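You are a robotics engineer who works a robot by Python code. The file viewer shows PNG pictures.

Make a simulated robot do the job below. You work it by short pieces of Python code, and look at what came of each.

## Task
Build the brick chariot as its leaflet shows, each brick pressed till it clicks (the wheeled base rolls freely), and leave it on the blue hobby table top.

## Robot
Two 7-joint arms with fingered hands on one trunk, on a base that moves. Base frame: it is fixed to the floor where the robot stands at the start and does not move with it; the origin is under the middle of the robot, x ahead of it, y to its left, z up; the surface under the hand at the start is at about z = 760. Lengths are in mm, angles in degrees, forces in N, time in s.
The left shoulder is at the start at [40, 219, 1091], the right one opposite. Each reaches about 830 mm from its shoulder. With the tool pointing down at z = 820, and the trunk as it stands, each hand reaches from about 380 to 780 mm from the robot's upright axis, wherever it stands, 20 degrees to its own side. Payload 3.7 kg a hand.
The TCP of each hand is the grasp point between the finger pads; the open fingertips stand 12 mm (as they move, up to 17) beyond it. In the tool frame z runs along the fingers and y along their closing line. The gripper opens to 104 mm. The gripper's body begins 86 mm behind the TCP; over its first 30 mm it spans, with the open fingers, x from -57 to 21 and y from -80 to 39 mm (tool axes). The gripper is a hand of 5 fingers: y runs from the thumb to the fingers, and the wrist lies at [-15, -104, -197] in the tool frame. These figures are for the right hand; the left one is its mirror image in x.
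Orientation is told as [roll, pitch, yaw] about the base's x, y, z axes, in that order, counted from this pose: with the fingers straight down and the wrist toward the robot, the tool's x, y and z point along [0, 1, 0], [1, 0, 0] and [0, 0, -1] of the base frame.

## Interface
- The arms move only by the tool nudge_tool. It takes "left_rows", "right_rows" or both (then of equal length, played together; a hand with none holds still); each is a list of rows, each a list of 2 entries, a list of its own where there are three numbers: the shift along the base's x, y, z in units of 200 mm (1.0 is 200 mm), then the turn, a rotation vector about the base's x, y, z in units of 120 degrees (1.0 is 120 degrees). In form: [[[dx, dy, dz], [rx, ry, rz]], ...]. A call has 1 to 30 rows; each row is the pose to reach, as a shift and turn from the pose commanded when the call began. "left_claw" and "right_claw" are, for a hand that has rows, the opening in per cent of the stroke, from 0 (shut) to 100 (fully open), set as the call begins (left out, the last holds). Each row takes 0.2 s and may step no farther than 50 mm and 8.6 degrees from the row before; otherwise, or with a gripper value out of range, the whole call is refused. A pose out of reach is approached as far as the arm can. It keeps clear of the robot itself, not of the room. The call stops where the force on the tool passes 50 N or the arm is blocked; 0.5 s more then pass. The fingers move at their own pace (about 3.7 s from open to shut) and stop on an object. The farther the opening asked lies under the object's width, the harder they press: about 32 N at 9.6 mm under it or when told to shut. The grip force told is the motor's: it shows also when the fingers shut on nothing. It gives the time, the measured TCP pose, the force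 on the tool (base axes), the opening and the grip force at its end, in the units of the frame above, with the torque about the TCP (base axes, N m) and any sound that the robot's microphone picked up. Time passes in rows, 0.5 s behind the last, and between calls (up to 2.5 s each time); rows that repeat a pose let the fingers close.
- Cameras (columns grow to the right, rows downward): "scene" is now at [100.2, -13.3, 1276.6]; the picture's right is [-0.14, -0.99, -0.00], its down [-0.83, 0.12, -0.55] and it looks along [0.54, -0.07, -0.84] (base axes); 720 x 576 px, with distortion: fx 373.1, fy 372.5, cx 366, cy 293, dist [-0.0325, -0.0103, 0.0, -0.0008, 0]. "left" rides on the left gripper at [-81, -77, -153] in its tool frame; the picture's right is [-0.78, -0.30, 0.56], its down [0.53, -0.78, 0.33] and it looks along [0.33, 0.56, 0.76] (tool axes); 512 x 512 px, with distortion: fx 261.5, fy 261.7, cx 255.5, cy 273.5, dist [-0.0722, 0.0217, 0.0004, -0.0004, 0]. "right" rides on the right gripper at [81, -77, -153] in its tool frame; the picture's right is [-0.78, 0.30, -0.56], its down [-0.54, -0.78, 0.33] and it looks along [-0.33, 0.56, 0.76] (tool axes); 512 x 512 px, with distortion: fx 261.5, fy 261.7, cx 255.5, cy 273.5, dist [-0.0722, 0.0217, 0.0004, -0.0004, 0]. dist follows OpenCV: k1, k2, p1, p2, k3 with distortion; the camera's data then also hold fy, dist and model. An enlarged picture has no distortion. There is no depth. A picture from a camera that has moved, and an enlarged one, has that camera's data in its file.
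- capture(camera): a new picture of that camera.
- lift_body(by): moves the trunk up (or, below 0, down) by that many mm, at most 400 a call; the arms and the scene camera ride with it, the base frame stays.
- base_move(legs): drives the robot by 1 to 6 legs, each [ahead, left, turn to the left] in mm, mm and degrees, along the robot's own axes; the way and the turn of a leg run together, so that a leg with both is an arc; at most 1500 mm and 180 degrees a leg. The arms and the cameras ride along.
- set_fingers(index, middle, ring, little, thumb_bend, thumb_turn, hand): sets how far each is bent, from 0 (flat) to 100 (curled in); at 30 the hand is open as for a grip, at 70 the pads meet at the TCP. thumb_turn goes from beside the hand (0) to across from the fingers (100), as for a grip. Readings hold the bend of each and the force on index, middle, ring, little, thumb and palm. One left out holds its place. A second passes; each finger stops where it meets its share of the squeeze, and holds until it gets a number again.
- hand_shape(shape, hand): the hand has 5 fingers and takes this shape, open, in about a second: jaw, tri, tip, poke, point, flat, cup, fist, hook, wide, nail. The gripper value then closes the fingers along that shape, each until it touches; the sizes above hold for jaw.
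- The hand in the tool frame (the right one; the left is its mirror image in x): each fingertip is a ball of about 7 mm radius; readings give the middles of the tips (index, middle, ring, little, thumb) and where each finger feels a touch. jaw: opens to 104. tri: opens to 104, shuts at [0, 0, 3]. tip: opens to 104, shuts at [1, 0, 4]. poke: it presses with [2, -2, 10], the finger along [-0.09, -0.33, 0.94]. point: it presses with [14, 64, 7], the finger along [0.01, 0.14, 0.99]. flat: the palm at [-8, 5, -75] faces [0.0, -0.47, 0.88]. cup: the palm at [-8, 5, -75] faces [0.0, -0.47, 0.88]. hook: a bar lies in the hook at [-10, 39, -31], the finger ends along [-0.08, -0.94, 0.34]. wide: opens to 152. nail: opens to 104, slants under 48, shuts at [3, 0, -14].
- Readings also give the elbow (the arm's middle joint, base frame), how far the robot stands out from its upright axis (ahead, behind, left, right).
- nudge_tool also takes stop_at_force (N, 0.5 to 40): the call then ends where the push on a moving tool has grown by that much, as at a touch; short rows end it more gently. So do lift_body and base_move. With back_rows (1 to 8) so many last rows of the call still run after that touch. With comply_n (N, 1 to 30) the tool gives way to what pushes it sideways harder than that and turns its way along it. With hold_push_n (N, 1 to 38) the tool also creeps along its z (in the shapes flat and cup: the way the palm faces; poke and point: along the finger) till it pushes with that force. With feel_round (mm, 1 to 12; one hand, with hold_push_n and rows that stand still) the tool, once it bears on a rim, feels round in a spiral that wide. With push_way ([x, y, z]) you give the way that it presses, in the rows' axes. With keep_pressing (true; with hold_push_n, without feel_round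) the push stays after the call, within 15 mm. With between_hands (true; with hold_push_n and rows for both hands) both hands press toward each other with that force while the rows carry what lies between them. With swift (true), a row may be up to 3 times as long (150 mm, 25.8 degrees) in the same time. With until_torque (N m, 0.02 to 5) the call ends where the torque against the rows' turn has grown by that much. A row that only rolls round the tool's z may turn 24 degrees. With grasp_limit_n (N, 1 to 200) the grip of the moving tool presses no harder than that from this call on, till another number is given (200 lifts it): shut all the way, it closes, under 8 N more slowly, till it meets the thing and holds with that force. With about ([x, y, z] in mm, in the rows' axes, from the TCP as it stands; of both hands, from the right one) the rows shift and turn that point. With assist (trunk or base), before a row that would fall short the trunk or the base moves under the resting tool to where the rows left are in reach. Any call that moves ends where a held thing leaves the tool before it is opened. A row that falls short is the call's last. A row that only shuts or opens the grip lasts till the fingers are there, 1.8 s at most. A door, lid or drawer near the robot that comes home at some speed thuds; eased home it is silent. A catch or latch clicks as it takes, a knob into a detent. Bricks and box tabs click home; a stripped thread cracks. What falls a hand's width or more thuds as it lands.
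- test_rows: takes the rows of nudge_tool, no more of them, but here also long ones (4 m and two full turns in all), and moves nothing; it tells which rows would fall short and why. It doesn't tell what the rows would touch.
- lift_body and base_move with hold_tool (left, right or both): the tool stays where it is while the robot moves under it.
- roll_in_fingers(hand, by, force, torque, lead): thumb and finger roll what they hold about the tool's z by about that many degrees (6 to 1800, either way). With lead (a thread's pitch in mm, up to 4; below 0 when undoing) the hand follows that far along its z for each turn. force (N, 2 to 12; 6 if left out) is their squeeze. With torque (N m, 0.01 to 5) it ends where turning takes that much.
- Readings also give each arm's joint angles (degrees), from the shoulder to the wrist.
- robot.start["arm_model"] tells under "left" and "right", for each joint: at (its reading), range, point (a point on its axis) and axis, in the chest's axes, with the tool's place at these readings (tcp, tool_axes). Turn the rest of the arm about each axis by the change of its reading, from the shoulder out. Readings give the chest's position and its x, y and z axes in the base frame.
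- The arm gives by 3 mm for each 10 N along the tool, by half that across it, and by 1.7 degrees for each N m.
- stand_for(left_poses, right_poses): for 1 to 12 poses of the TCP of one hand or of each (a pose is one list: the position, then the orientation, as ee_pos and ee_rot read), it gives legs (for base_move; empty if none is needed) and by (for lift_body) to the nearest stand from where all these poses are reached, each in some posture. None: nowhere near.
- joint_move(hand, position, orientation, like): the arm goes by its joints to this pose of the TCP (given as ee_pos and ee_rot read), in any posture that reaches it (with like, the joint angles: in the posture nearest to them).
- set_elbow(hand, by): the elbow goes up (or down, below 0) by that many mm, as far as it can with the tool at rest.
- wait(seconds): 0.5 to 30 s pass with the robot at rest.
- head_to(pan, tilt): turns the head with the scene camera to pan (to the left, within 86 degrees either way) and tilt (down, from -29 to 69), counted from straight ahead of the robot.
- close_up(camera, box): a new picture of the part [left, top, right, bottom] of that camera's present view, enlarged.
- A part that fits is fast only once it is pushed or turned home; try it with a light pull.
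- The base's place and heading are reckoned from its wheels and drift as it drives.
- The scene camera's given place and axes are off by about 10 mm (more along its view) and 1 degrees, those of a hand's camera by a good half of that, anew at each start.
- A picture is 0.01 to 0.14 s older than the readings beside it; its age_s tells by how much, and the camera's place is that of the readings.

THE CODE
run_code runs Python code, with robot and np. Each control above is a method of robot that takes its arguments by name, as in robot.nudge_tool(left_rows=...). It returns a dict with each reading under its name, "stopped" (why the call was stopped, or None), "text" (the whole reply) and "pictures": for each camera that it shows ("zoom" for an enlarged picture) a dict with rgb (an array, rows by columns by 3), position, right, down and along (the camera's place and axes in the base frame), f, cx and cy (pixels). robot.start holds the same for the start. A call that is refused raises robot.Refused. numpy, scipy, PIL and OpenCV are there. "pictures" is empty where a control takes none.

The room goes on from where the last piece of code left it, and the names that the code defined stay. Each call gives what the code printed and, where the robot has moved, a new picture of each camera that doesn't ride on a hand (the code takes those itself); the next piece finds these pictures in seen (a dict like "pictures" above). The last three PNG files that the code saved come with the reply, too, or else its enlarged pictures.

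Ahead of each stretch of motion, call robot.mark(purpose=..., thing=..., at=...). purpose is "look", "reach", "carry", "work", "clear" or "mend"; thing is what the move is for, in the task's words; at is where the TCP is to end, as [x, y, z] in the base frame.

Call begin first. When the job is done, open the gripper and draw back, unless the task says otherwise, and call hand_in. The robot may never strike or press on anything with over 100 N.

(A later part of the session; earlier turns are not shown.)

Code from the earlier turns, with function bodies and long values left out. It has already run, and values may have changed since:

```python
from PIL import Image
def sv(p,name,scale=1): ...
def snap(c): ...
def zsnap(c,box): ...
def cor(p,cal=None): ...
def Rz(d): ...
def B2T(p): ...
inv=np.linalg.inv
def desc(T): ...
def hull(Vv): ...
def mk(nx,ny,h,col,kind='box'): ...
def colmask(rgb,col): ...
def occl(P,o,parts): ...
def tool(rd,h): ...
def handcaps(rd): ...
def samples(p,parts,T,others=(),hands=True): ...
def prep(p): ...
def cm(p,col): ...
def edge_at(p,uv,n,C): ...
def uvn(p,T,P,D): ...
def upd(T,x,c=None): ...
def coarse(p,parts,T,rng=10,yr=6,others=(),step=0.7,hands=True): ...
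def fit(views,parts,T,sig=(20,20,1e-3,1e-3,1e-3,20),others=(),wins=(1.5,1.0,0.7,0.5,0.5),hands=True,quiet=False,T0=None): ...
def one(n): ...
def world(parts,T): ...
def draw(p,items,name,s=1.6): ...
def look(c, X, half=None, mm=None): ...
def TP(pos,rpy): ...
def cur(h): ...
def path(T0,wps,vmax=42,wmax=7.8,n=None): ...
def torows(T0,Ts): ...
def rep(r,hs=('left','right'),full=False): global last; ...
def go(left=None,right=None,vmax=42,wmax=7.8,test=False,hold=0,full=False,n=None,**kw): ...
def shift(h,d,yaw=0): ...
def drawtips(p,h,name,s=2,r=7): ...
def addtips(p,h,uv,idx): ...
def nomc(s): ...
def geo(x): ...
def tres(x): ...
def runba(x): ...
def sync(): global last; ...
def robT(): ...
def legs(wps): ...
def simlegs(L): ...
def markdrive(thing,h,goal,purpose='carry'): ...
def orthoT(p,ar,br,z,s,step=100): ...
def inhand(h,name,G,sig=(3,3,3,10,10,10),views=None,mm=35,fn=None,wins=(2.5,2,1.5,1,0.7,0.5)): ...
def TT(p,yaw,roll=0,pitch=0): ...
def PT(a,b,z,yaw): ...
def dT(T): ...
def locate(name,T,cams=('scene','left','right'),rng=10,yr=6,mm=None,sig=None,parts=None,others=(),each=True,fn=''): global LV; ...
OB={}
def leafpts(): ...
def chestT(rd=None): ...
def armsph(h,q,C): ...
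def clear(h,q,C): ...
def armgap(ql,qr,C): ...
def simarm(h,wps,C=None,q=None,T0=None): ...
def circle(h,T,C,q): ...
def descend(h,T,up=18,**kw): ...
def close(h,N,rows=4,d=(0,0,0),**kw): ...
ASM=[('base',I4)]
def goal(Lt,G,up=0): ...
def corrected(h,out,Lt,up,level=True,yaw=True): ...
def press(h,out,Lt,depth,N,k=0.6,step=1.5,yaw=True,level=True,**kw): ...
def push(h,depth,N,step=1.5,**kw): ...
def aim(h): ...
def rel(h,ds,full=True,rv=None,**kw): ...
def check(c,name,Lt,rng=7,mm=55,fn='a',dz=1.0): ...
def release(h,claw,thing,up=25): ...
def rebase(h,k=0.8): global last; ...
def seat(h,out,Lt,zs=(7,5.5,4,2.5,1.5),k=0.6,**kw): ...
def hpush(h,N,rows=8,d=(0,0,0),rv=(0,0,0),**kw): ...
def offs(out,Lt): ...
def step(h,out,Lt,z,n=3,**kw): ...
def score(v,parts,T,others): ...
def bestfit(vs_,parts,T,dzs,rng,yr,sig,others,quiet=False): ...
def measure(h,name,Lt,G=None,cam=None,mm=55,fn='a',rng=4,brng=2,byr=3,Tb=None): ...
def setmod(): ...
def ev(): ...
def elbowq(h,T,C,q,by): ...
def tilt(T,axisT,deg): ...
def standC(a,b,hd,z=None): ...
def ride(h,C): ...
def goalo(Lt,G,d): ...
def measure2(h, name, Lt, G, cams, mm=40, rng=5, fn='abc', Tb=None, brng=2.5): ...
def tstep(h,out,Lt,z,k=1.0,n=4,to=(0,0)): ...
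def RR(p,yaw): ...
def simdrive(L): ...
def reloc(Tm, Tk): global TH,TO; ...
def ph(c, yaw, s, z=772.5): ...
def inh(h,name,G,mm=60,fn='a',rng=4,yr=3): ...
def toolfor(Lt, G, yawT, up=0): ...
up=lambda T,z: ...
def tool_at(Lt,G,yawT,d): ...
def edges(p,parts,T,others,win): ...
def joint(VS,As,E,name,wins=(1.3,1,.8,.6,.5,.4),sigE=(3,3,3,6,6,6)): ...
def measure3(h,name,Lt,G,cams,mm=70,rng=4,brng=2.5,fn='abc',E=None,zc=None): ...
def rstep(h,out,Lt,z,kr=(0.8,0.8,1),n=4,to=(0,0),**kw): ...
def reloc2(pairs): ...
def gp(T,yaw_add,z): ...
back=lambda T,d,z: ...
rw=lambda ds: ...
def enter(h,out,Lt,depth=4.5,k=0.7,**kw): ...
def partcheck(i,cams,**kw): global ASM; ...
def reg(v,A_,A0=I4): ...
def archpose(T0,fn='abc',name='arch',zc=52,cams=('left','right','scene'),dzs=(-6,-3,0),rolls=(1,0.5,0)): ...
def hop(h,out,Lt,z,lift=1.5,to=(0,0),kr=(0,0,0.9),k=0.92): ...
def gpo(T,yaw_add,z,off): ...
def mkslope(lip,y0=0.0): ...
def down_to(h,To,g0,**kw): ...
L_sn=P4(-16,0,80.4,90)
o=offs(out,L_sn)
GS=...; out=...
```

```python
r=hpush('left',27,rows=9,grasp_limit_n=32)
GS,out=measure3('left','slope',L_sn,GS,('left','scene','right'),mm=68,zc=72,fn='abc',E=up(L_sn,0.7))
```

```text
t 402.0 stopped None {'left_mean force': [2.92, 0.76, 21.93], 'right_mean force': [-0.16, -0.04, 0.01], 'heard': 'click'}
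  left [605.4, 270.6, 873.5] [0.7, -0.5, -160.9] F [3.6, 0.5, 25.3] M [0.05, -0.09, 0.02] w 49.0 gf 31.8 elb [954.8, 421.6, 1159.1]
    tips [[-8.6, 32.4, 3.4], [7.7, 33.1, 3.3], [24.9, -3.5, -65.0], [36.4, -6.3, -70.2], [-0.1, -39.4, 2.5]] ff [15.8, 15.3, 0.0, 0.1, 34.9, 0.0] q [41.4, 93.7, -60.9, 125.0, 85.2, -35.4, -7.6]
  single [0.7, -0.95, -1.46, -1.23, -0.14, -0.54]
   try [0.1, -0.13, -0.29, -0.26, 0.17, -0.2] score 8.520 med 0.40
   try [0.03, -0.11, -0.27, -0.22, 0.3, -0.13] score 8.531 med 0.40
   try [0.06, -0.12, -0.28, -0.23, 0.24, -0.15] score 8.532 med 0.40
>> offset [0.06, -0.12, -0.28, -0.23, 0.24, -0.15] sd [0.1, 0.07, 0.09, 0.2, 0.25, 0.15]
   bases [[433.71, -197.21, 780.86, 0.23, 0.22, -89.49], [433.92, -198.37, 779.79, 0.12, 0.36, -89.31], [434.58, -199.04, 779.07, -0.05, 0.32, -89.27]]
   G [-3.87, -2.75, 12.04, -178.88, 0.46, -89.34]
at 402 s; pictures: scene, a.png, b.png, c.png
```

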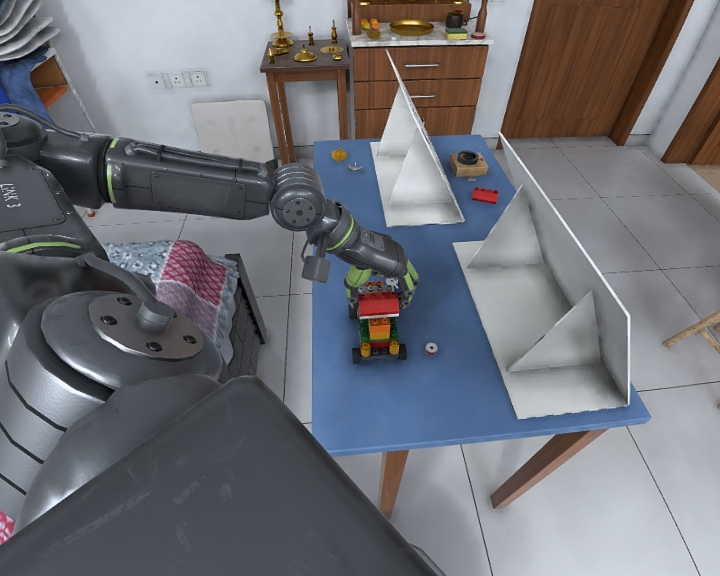

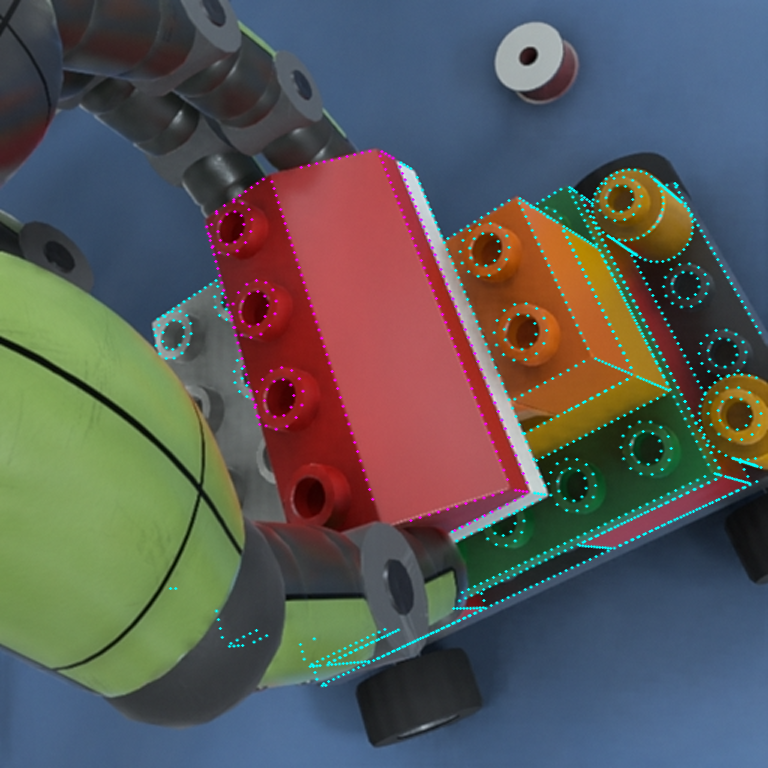

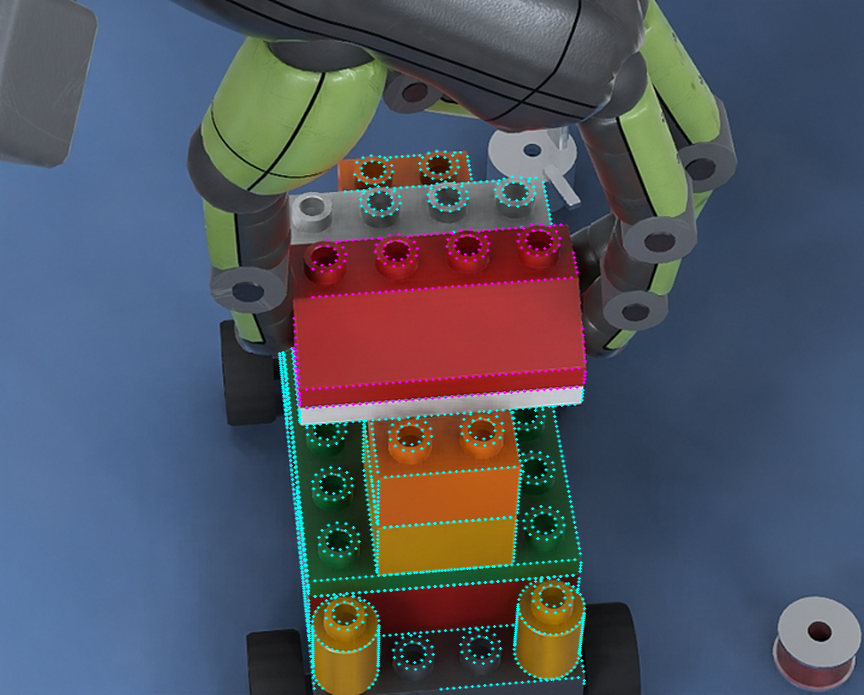

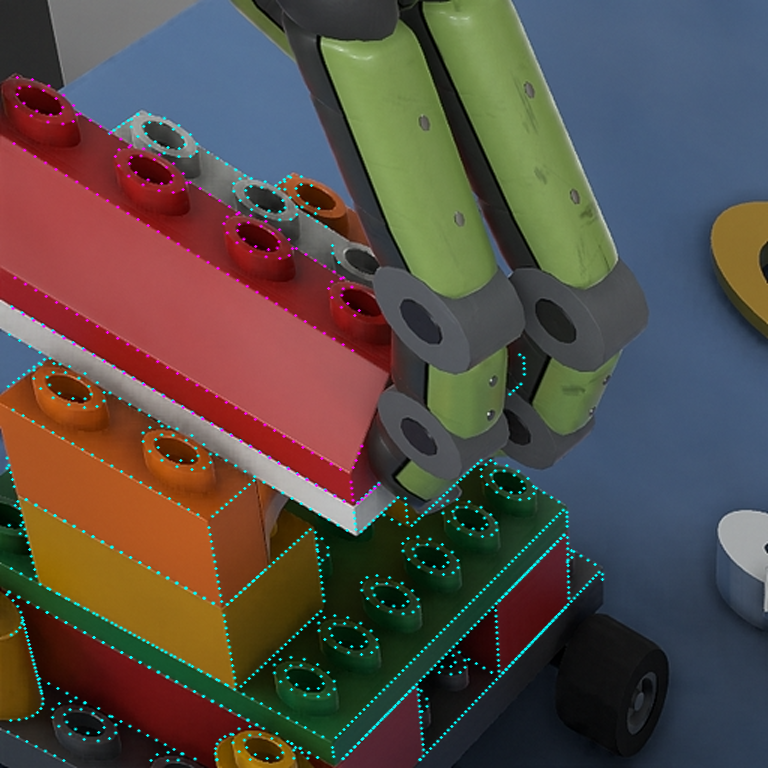

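```python
ASM.append(('slope',L_sn))
robot.mark(purpose='clear',thing='first red slope',at=(cur('left')[:3,3]+[0,0,35]).round(1).tolist())
d=-aim('left')[2];rel('left',[(0,0,d*0.45),(0,0,d*0.85),(0,0,d+1.0)],full=False)
rel('left',[(0,0,0),(0,0,0),(0,0,0.5),(0,0,1.5),(0,0,14),(0,0,35)],full=False,left_claw=76)
Cl=RR([410,190,1120],-25);wl=[shift('left',(0,0,90)),Cl];simarm('left',wl)
robot.mark(purpose='clear',thing='first red slope',at=Cl[:3,3].round(1).tolist())
r=go(left=wl);sync()
OB['base']=locate('base',OB['base'],cams=('scene',),rng=6,yr=1.5,mm=90,parts=ASM,fn='a')
def feet(L):
    c=robT();P=[]
    for l in L:
        for i in range(40):
            c=c+np.r_[(Rz(c[2]+l[2]/80)@[l[0]/40,l[1]/40,0])[:2],l[2]/40];P.append(c)
    P=np.array(P);print('feet',np.linalg.norm(P[:,None,:2]-np.array([(40,-22),(415,-22),(40,-940),(415,-940)])[None],axis=2).min(0).round())
st=(100,-1320,62)
for wps in ([(100,395,-90),(-390,-80,0),(-390,-900,0),st],[(380,385,-118),(80,390,-90),(-390,-80,0),(-390,-900,0),st]):
    L=legs(wps);simdrive(L);feet(L)
C=standC(*st);qr=simarm('right',[TT((490,-900,930),112),TT((472,-846,850),119),TT((472,-846,779),119)],C,T0=ride('right',C));print(B2T(ride('right',C)[:3,3]).round(),B2T(ride('left',C)[:3,3]).round())
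```

```text
aim - measured [  1.   -1.1 -14.5]
t 403.1 stopped None {}
  left [606.2, 269.8, 874.8] [0.1, 0.1, -161.1] F [-0.3, -0.2, -1.4] M [-0.03, 0.07, -0.02] w 48.8 gf 32.1 elb [957.2, 420.8, 1162.4]
t 406.0 stopped None {}
  left [604.2, 269.9, 908.7] [0.1, 0.2, -161.1] F [-0.3, 0.9, 0.4] M [-0.02, 0.0, 0.0] w 78.7 gf 0.0 elb [959.6, 430.1, 1171.6]
left err 0 clear 124 elbowT [ 610. -218. 1133.] q [  81.   52.  -42.  122.   82. -100.   38.]
t 408.4 stopped None {}
  left [466.4, 304.3, 1121.4] [-0.2, 0.5, -147.9] F [0.0, 0.0, 0.6] M [0.02, 0.0, 0.0] w 78.7 gf 0.0 elb [791.0, 295.5, 1140.2]
slope [612.35, 259.91, 780.8, 0.0, 0.0, -71.76] inl 1662/1992 med 0.58 sd [0.03, 0.04, 0.0, 0.0, 0.0, 0.05]
   in T [434.62, -198.98, 780.8, 0.0, 0.0, -89.76]
legs [[85.7, -424.0, 50.8], [-11.8, -757.9, 90.0], [0.0, -820.0, 0.0], [214.0, -643.3, 62.0]] min to table legs [418. 364. 359. 588.] to top 298.0 a -390.0 498.0 b -1320.0 405.0
arms clear 118 extent [ -424. -1453.] [638. 494.]
feet [399. 333. 337. 494.]
legs [[9.8, -156.4, 22.8], [68.4, -295.2, 28.0], [-0.0, -738.3, 90.0], [0.0, -820.0, 0.0], [214.0, -643.3, 62.0]] min to table legs [420. 364. 355. 588.] to top 297.0 a -390.0 504.0 b -1320.0 406.0
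arms clear 107 extent [ -438. -1453.] [680. 498.]
feet [400. 331. 337. 494.]
right err 0 clear 87 elbowT [  532. -1223.   996.] q [ 56.  25. -60.  63.  76. -56. -33.]
[  440. -1041.  1111.] [ 124. -871. 1121.]
at 408 s; pictures: scene, a.png
```

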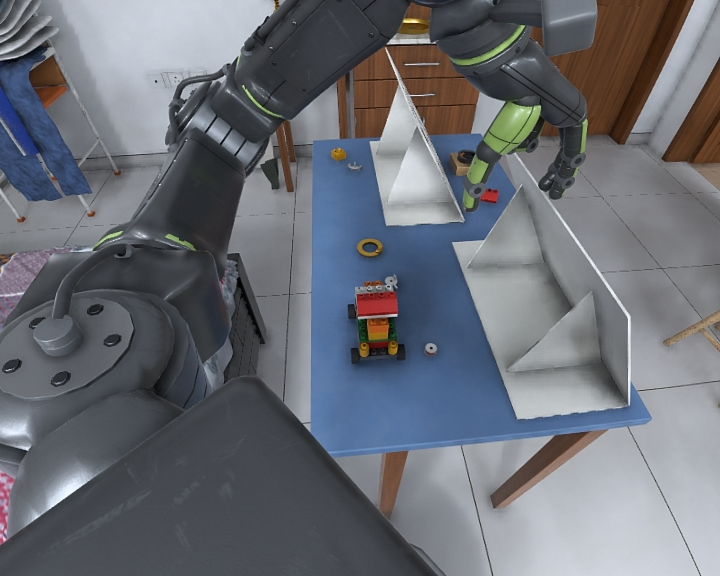

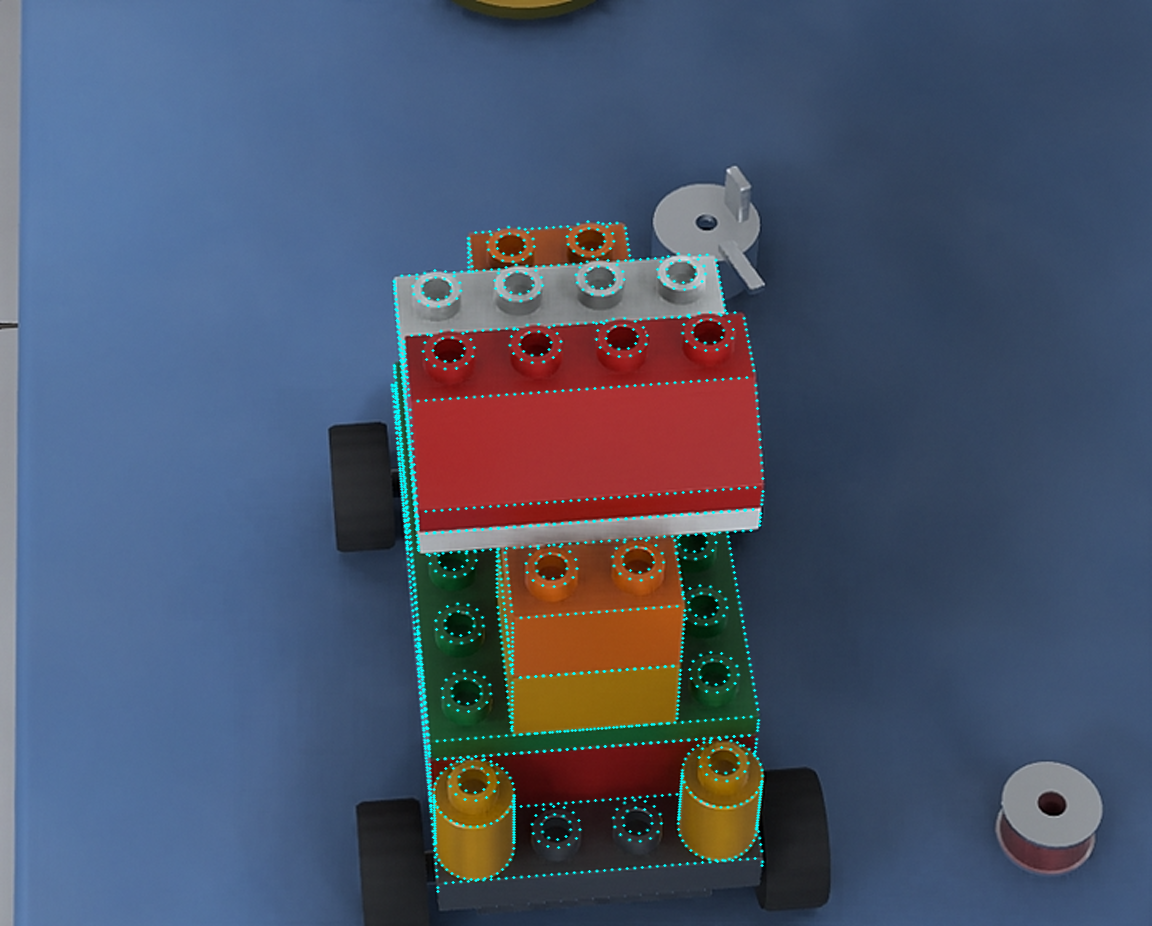

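```python
st=(-410,-850,0);L=legs([(90,400,-90),(-400,-80,0),st]);simdrive(L);feet(L)
markdrive('second red slope','left',st,'reach')
r=rep(robot.base_move(legs=L));r=rep(robot.head_to(pan=10,tilt=56),[]);sync();print(robT())
p=snap('scene');Image.fromarray(np.array(orthoT(cor(p),(-50,330),(-1020,-400),760,2))).save('c.png')
Ts=locate('slope',OB['slope1'],cams=('scene',),rng=26,yr=4.5,mm=100,fn='a')
```

```text
legs [[85.5, -435.6, 50.8], [-7.9, -761.8, 90.0], [-10.0, -770.0, 0.0]] min to table legs [428. 448. 359. 927.] to top 301.0 a -410.0 498.0 b -850.0 409.0
arms clear 114 extent [ -435. -1313.] [635. 494.]
feet [408. 333. 459. 830.]
t 419.0 stopped None {'cut short': 'leg 2'}
  left [317.0, -317.7, 1122.1] [0.1, 0.3, -8.5] F [0.0, -0.1, -0.1] M [0.05, 0.01, -0.01] w 78.7 gf 0.1 elb [73.8, -98.8, 1139.6]
  right [417.2, -660.7, 1108.5] [-0.1, -0.1, 56.5] F [-1.1, -0.6, 0.3] M [0.01, 0.01, 0.01] w 48.2 gf 0.1 elb [342.4, -987.1, 1133.3]
t 420.4 stopped None {}
[-441.1980003  -834.23567216   -1.5       ]
slope [414.65, -214.74, 760.0, -0.0, -0.0, -4.49] inl 328/359 med 0.42 sd [0.08, 0.05, 0.0, 0.0, 0.0, 0.14]
   in T [99.93, -589.3, 760.0, -0.0, -0.0, -22.49]
at 420 s; pictures: scene, c.png, a.png
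```

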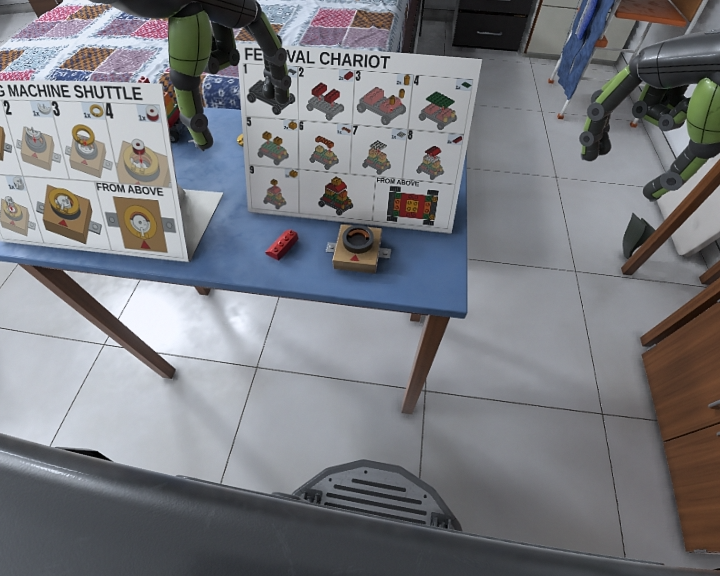

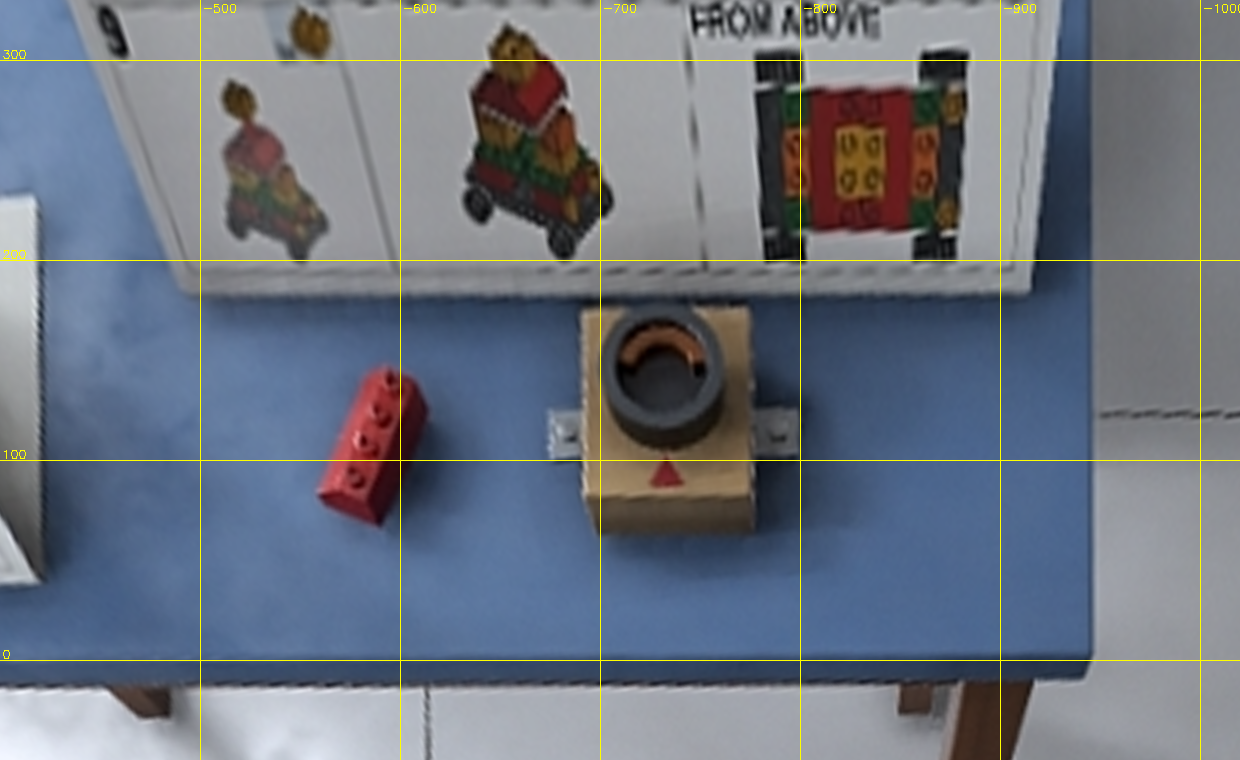

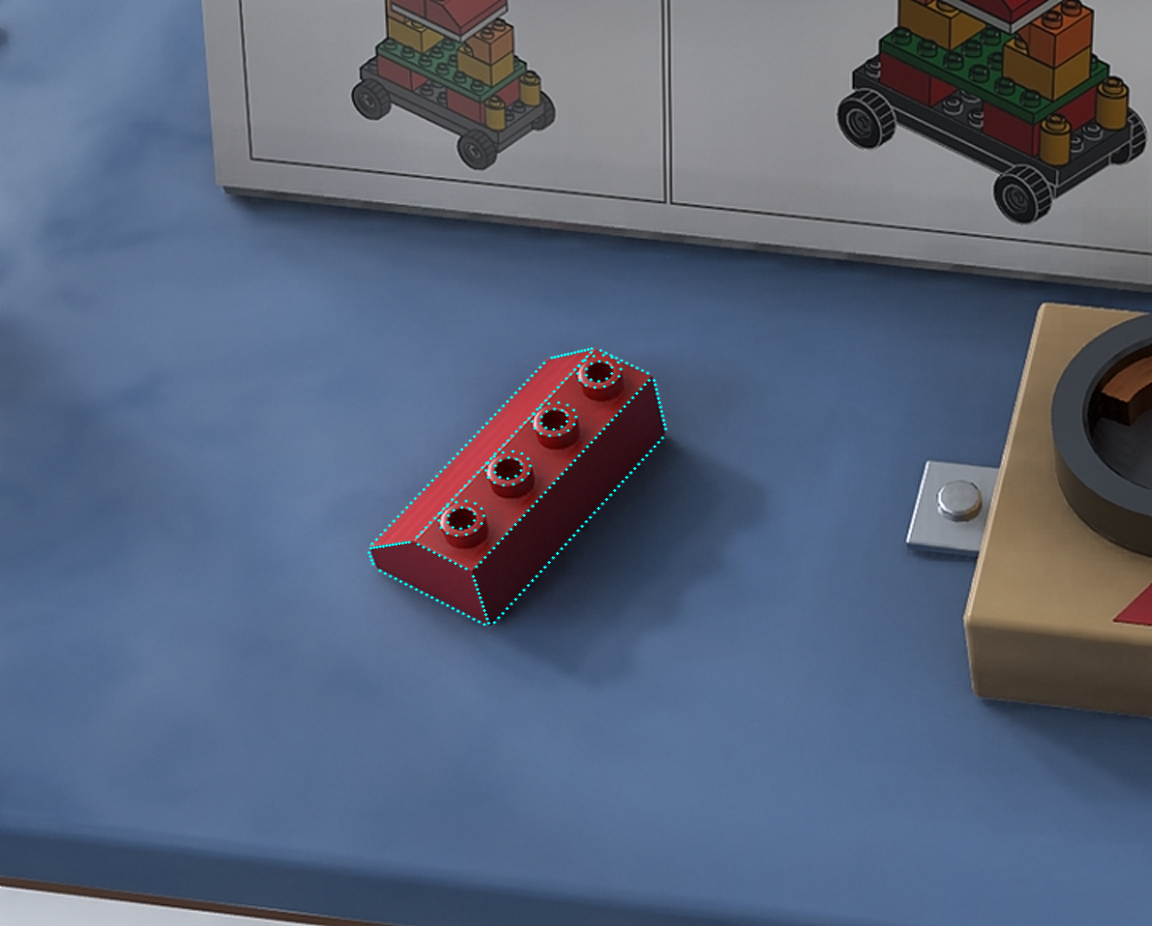

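```python
reloc(Ts,OB['slope1'])
Tl=gpo(OB['slope1'],0,774,-2.5);wl=[back(Tl,25,130),up(Tl,28)];simarm('left',wl+[Tl])
robot.mark(purpose='reach',thing='second red slope',at=Tl[:3,3].round(1).tolist())
r=go(left=wl,left_claw=73,hold=1,full=True,vmax=36);sync()
OB['slope1']=locate('slope',OB['slope1'],cams=('left',),rng=5,yr=3,fn='a',mm=75,sig=(20,20,3,1e-3,1e-3,20))
print(desc(inv(cur('left'))@OB['slope1']));sv(look('right',Tl[:3,3]+[0,0,30],mm=130),'b.png',1.5)
```

```text
table frame [126.  325.4   0. ] 18.52 robot [-441.2 -843.8   -2. ]
left err 0 clear 23 elbowT [-232. -390. 1004.] q [ 43.  52. -57.  94.  51. -50.  19.]
t 423.3 stopped None {}
  left [412.5, -215.5, 802.8] [0.3, 0.2, -4.6] F [0.5, -0.2, 0.3] M [-0.01, 0.0, -0.02] w 74.2 gf 0.0 elb [26.4, -113.0, 1016.7]
    tips [[-8.1, 44.5, 4.0], [8.3, 44.8, 3.9], [24.8, -6.7, -54.4], [36.6, -8.3, -63.1], [0.8, -46.2, 3.4]] ff [0.0, 0.1, 0.1, 0.0, 0.0, 0.0] q [44.8, 53.7, -56.0, 97.5, 53.2, -53.3, 18.8]
slope [415.76, -213.54, 757.16, -0.0, -0.0, -4.45] inl 319/354 med 0.23 sd [0.1, 0.11, 0.25, 0.0, 0.0, 0.09]
   in T [103.57, -603.04, 757.16, -0.0, -0.0, -22.97]
[2.8, 2.92, 44.2, 179.75, 0.09, 89.78]
at 423 s; pictures: scene, a.png, b.png
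```

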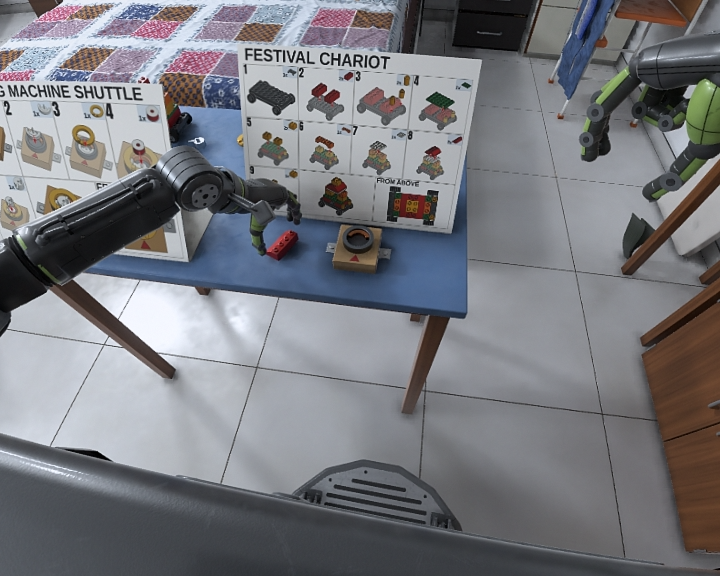

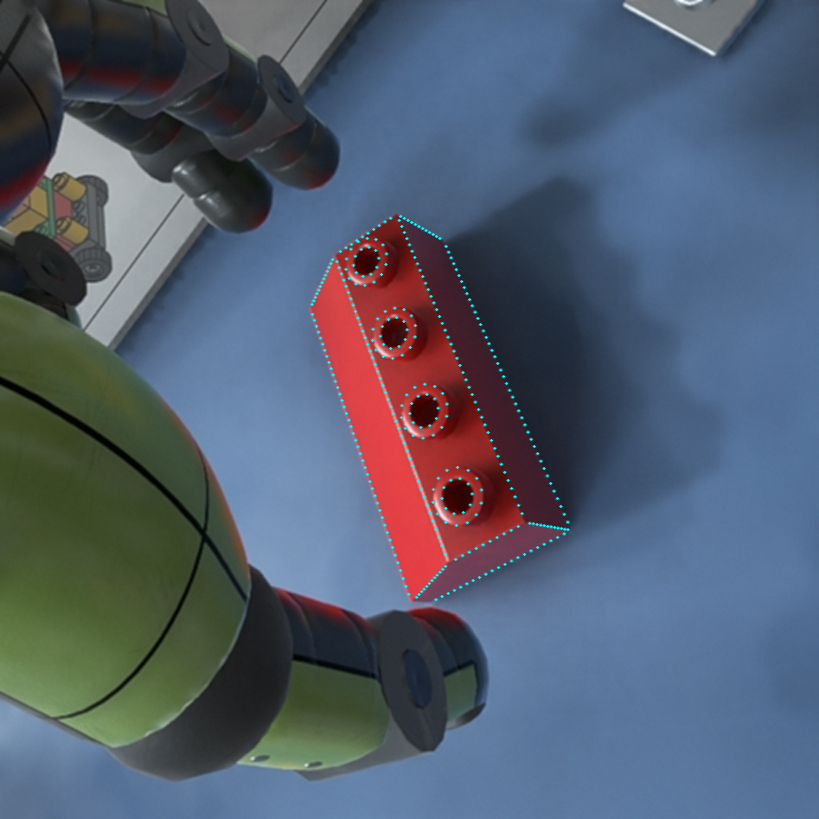

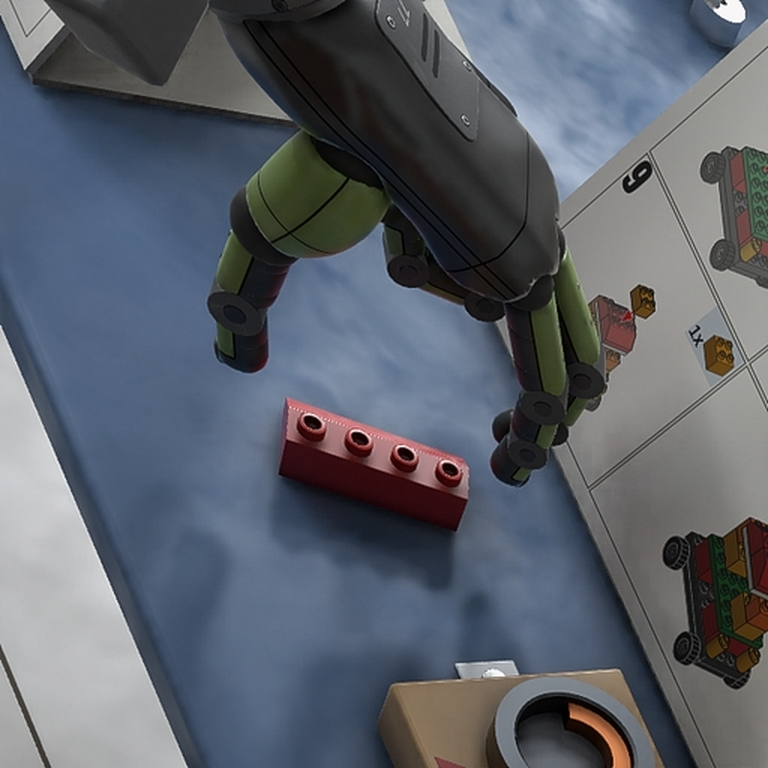

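```python
import inspect
print(desc(inv(cur('left'))@OB['slope1']),dT(OB['slope1']),dT(cur('left')))
down_to('left',OB['slope1'],[2.5,-0.6,15.6],left_claw=69)
Gx=inh('left','slope',inv(cur('left'))@OB['slope1'])
```

```text
[2.8, 2.92, 44.2, 179.75, 0.09, 89.78] [103.57, -603.04, 757.16, -0.0, -0.0, -22.97] [99.77, -604.67, 801.35, -179.91, -0.25, 66.81]
t 424.8 stopped None {}
  left [416.9, -217.9, 774.3] [0.3, 0.2, -4.6] F [0.8, -0.3, 0.4] M [0.01, -0.01, 0.02] w 72.8 gf 0.0 elb [31.3, -121.1, 1005.1]
slope [416.22, -212.96, 758.67, 0.25, -0.75, -4.8] inl 285/310 med 0.33 sd [0.25, 0.15, 0.32, 0.15, 0.25, 0.15]
   G [3.91, -0.07, 15.45, -179.87, 0.65, 90.13]
at 425 s; pictures: scene, a.png
```

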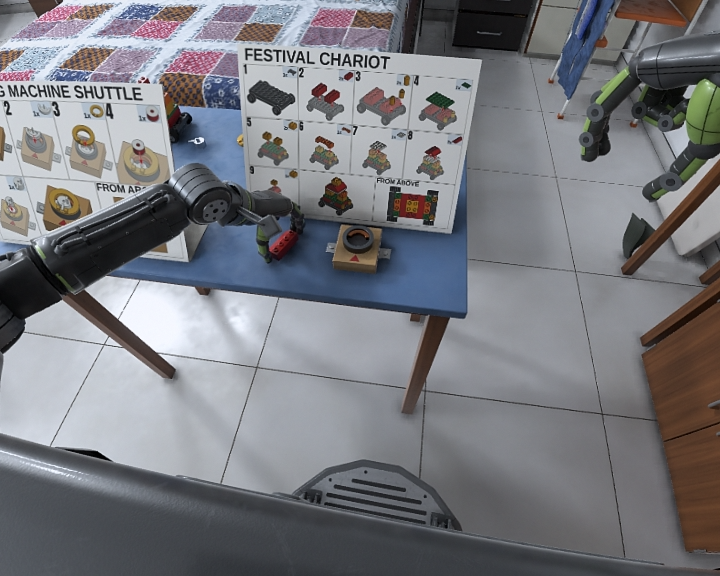

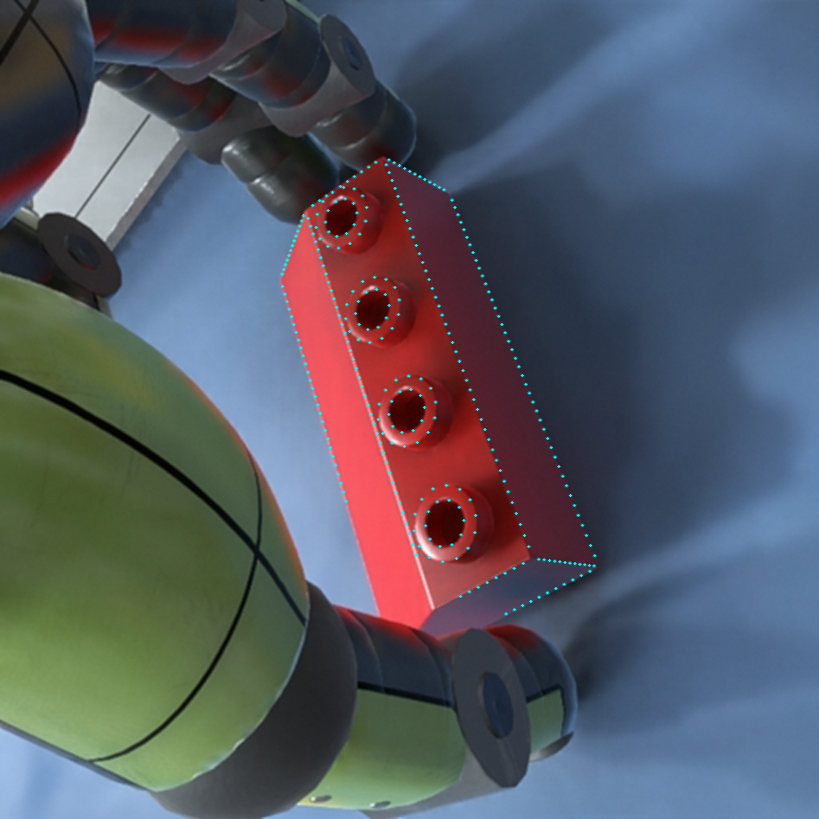

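```python
d=cur('left')[:3,0]*1.0
close('left',16,rows=3,d=d)
GS=inh('left','slope',Gx)
```

```text
t 425.9 stopped None {'left_mean force': [-0.45, 0.42, -0.09], 'right_mean force': [-0.22, 0.22, -0.02]}
  left [417.1, -215.8, 772.8] [0.3, 0.2, -4.6] F [1.0, -0.8, 0.1] M [0.03, 0.0, 0.02] w 60.3 gf 16.2 elb [31.3, -121.1, 1005.1]
    tips [[-9.1, 36.6, 4.3], [7.3, 35.6, 3.4], [25.1, -6.8, -56.2], [36.6, -8.3, -63.1], [0.4, -39.3, 3.2]] ff [2.0, 2.6, 0.0, 0.0, 4.6, 0.0] q [42.7, 51.5, -56.8, 93.8, 51.3, -49.8, 17.9]
slope [416.0, -213.43, 757.42, 0.14, -0.51, -4.97] inl 275/299 med 0.32 sd [0.22, 0.14, 0.29, 0.15, 0.24, 0.14]
   G [2.7, -0.75, 15.05, 179.93, 0.54, 90.29]
at 426 s; pictures: scene, a.png
```

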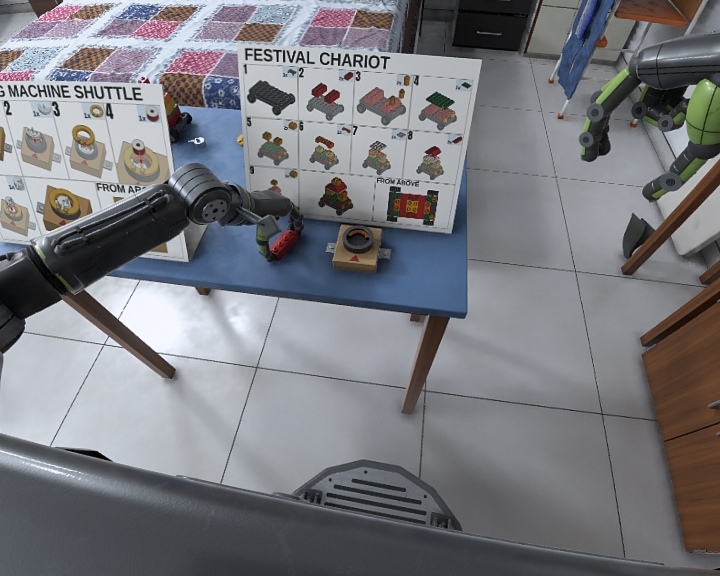

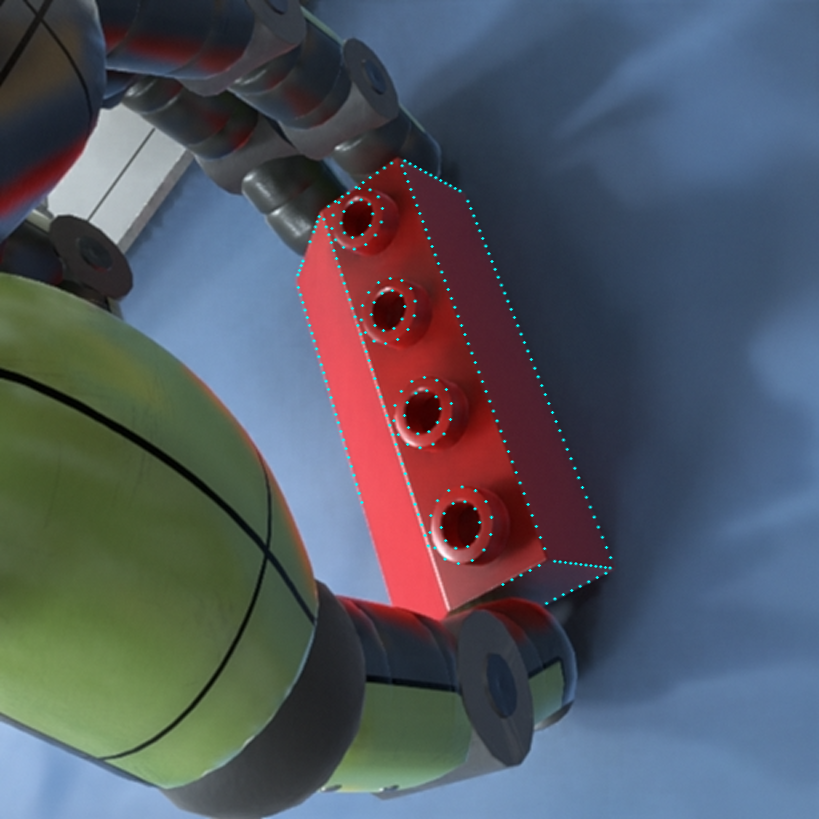

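```python
c0=cur('left')
W=[up(c0,25),back(c0,25,130),RR([410,190,1120],-35)]
q=simarm('left',W)
go(left=W,test=True)
print(robT())
for wps in ([(-400,-950,0),(0,-1350,55),(100,-1320,62)],[(-380,-1120,10),(100,-1320,62)],[(-330,-1230,22),(100,-1320,62)]):
    L=legs(wps);print(L);feet(L)
print(dT(OB['yellow3']))
```

```text
left err 0 clear 35 elbowT [-185. -381. 1134.] q [ 80.  54. -41. 121.  88. -96.  28.]
11 every row is in reach
left fingertips at the last pose, as now bent (base frame): [[346.0, -336.0, 1117.0], [352.0, -320.0, 1117.0], [316.0, -290.0, 1177.0], [319.0, -280.0, 1183.0], [278.0, -304.0, 1118.0]]
[-441.28225176 -843.80372876   -2.02      ]
[[43.1, -105.5, 2.0], [176.8, -560.8, 55.0], [77.9, -69.6, 7.0]]
feet [ 954. 1188.  385.  494.]
[[42.0, -280.3, 12.0], [280.3, -459.6, 52.0]]
feet [ 958. 1191.  380.  494.]
[[42.9, -402.6, 24.0], [264.7, -361.9, 40.0]]
feet [ 961. 1193.  385.  494.]
[472.02, -845.74, 760.0, -0.0, -0.0, -61.03]
at 426 s; pictures: scene
```

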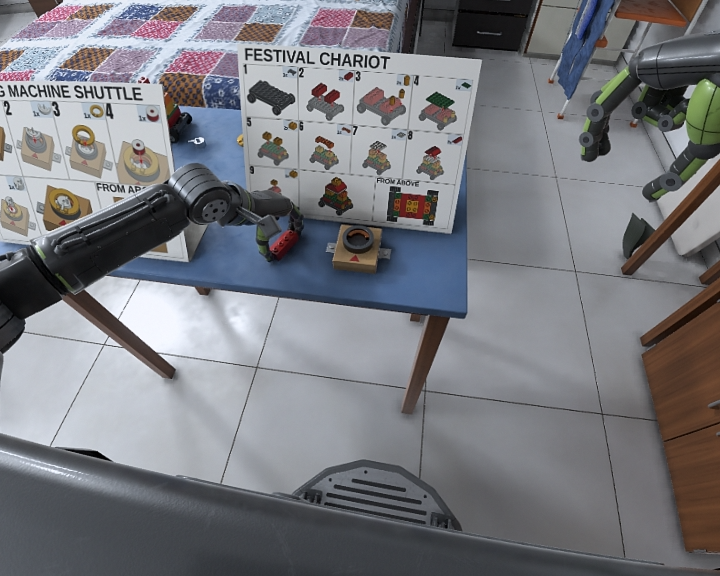

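```python
robot.mark(purpose='carry',thing='second red slope',at=W[-1][:3,3].round().tolist())
r=go(left=W,vmax=36)
sync()
GS=inh('left','slope',GS)
L=legs([(-330,-1230,22),(100,-1320,62)]);print(L);simdrive(L)
```

```text
t 429.0 stopped None {}
  left [314.5, -316.0, 1120.9] [-0.3, -0.3, -18.4] F [0.6, 1.1, -0.4] M [0.02, 0.03, -0.02] w 57.2 gf 16.2 elb [68.4, -96.9, 1134.1]
slope [315.59, -312.74, 1106.0, -0.29, -1.31, -18.32] inl 276/290 med 0.24 sd [0.23, 0.09, 0.27, 0.16, 0.24, 0.14]
   G [2.88, 0.23, 15.05, 179.97, 0.99, 89.97]
[[42.9, -402.6, 24.0], [264.7, -361.9, 40.0]]
legs [[42.9, -402.6, 24.0], [264.7, -361.9, 40.0]] min to table legs [ 927.  422. 1244.  588.] to top 360.0 a -441.0 100.0 b -1327.0 -854.0
arms clear 149 extent [ -408. -1570.] [ 621. -396.]
at 429 s; pictures: scene, a.png
```

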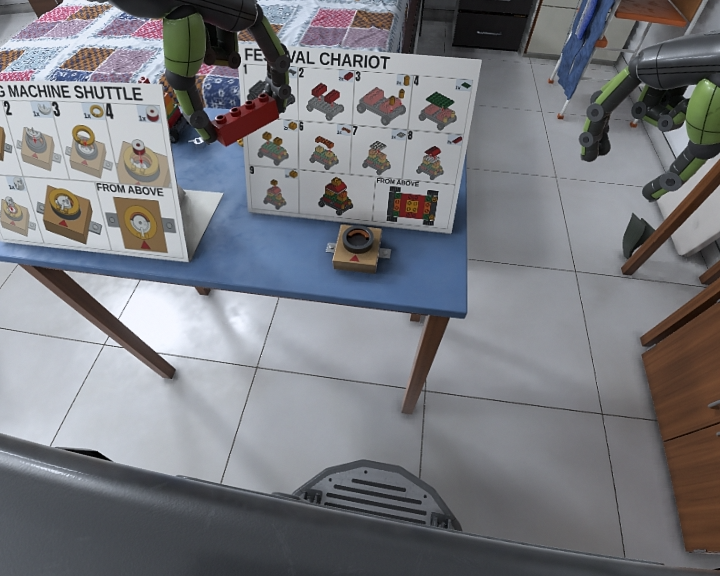

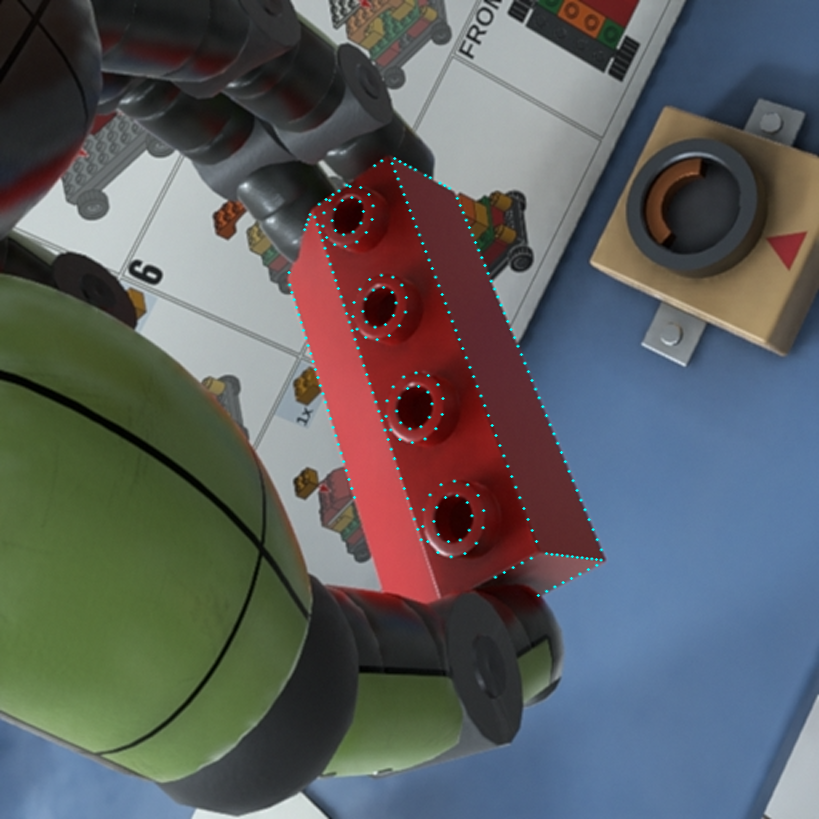

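```python
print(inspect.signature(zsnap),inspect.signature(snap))
from PIL import Image
for n,b in zip('abc',([350,115,470,185],[245,160,375,225],[370,170,465,235])):
    r=robot.close_up(camera='scene',box=b);Image.fromarray(r['pictures']['zoom']['rgb']).save(n+'.png')
```

```text
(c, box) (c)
at 429 s; pictures: a.png, b.png, c.png
```

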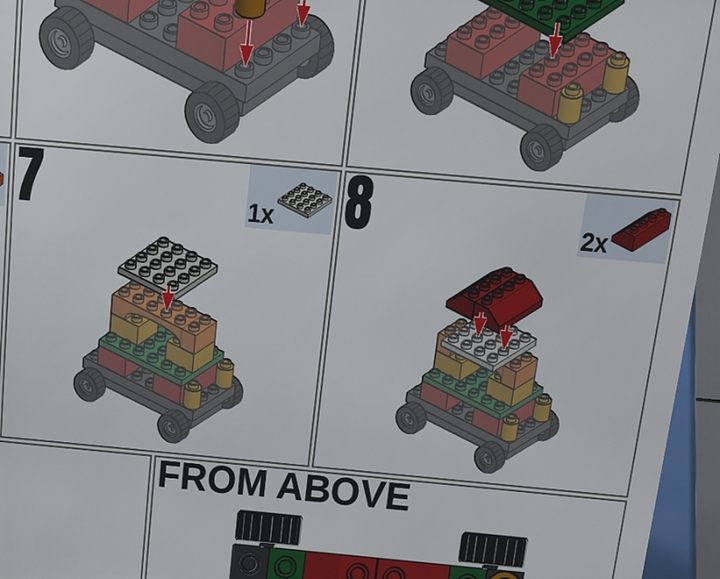

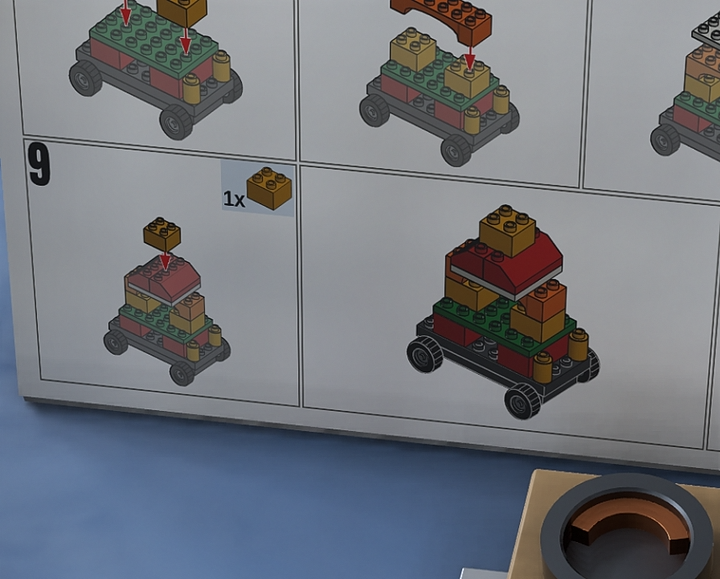

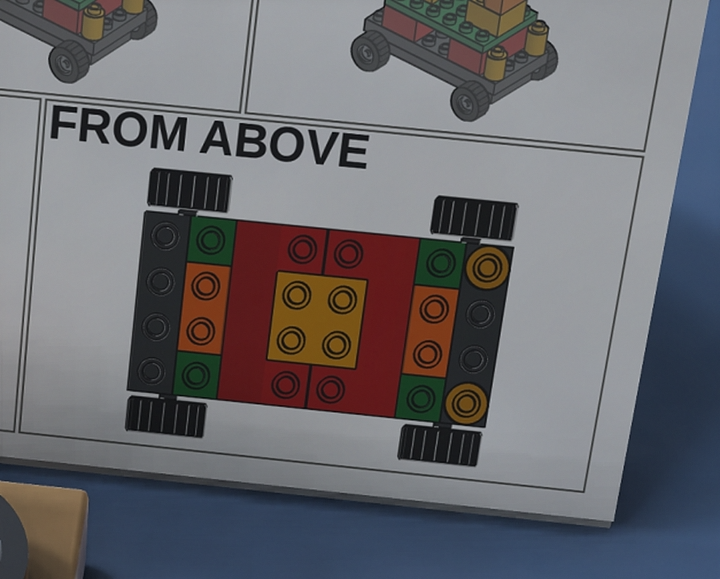

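```python
markdrive('top yellow brick','right',(100,-1320,62),'reach')
r=robot.base_move(legs=L);rep(r,['left','right']);sync();print(robT(),r['text'][:300])
```

```text
t 434.5 stopped None {}
  left [520.7, -458.2, 1121.1] [-0.1, 0.2, 46.1] F [1.5, 0.5, 0.6] M [-0.01, 0.0, -0.01] w 57.2 gf 15.7 elb [217.6, -585.1, 1133.2]
  right [872.2, -515.0, 1109.5] [-0.1, 0.1, 120.9] F [-0.7, 0.7, -0.5] M [0.03, -0.01, 0.0] w 48.2 gf 0.0 elb [1138.7, -724.2, 1136.6]
[  101.55206979 -1314.39801193    62.58      ] time: 434.5
left_ee_pos: [520.7, -458.2, 1121.1]
left_ee_rot: [-0.1, 0.2, 46.1]
left_force: [1.5, 0.5, 0.6]
left_moment: [-0.01, 0.0, -0.01]
left_grip_width: 57.2
left_gripper_force: 15.7
left_shape: tri
left_bend: [48.0, 48.0, 100.0, 100.0, 48.0, 100.0]
left_finger forces: [7.8, 8.1, 0.1, 0.1, 16.0
at 434 s; pictures: scene
```

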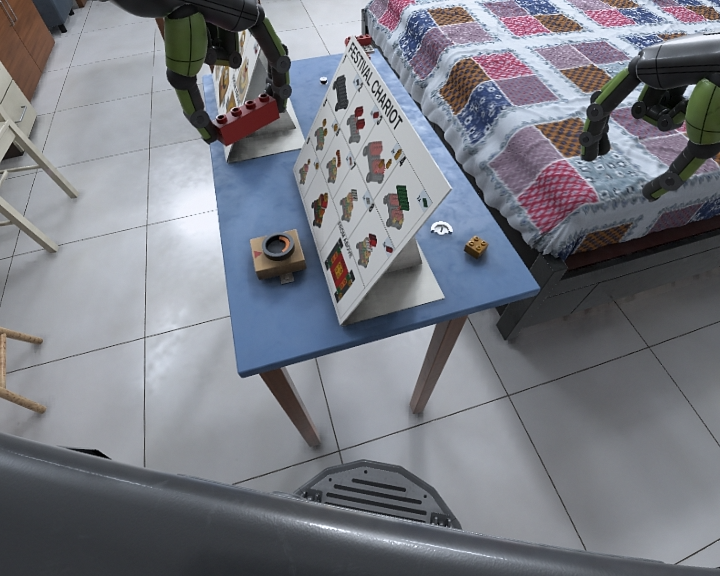

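```python
Ty=locate('yellow',OB['yellow3'],cams=('scene',),rng=26,yr=6,mm=100,fn='a')
print(dT(Ty),dT(OB['yellow3']))
```

```text
yellow [845.81, -328.63, 760.0, -0.0, -0.0, -42.81] inl 219/250 med 0.42 sd [0.07, 0.08, 0.0, 0.0, 0.0, 0.29]
   in T [474.79, -848.76, 760.0, -0.0, -0.0, -61.33]
[474.79, -848.76, 760.0, -0.0, -0.0, -61.33] [472.02, -845.74, 760.0, -0.0, -0.0, -61.03]
at 434 s; pictures: a.png
```

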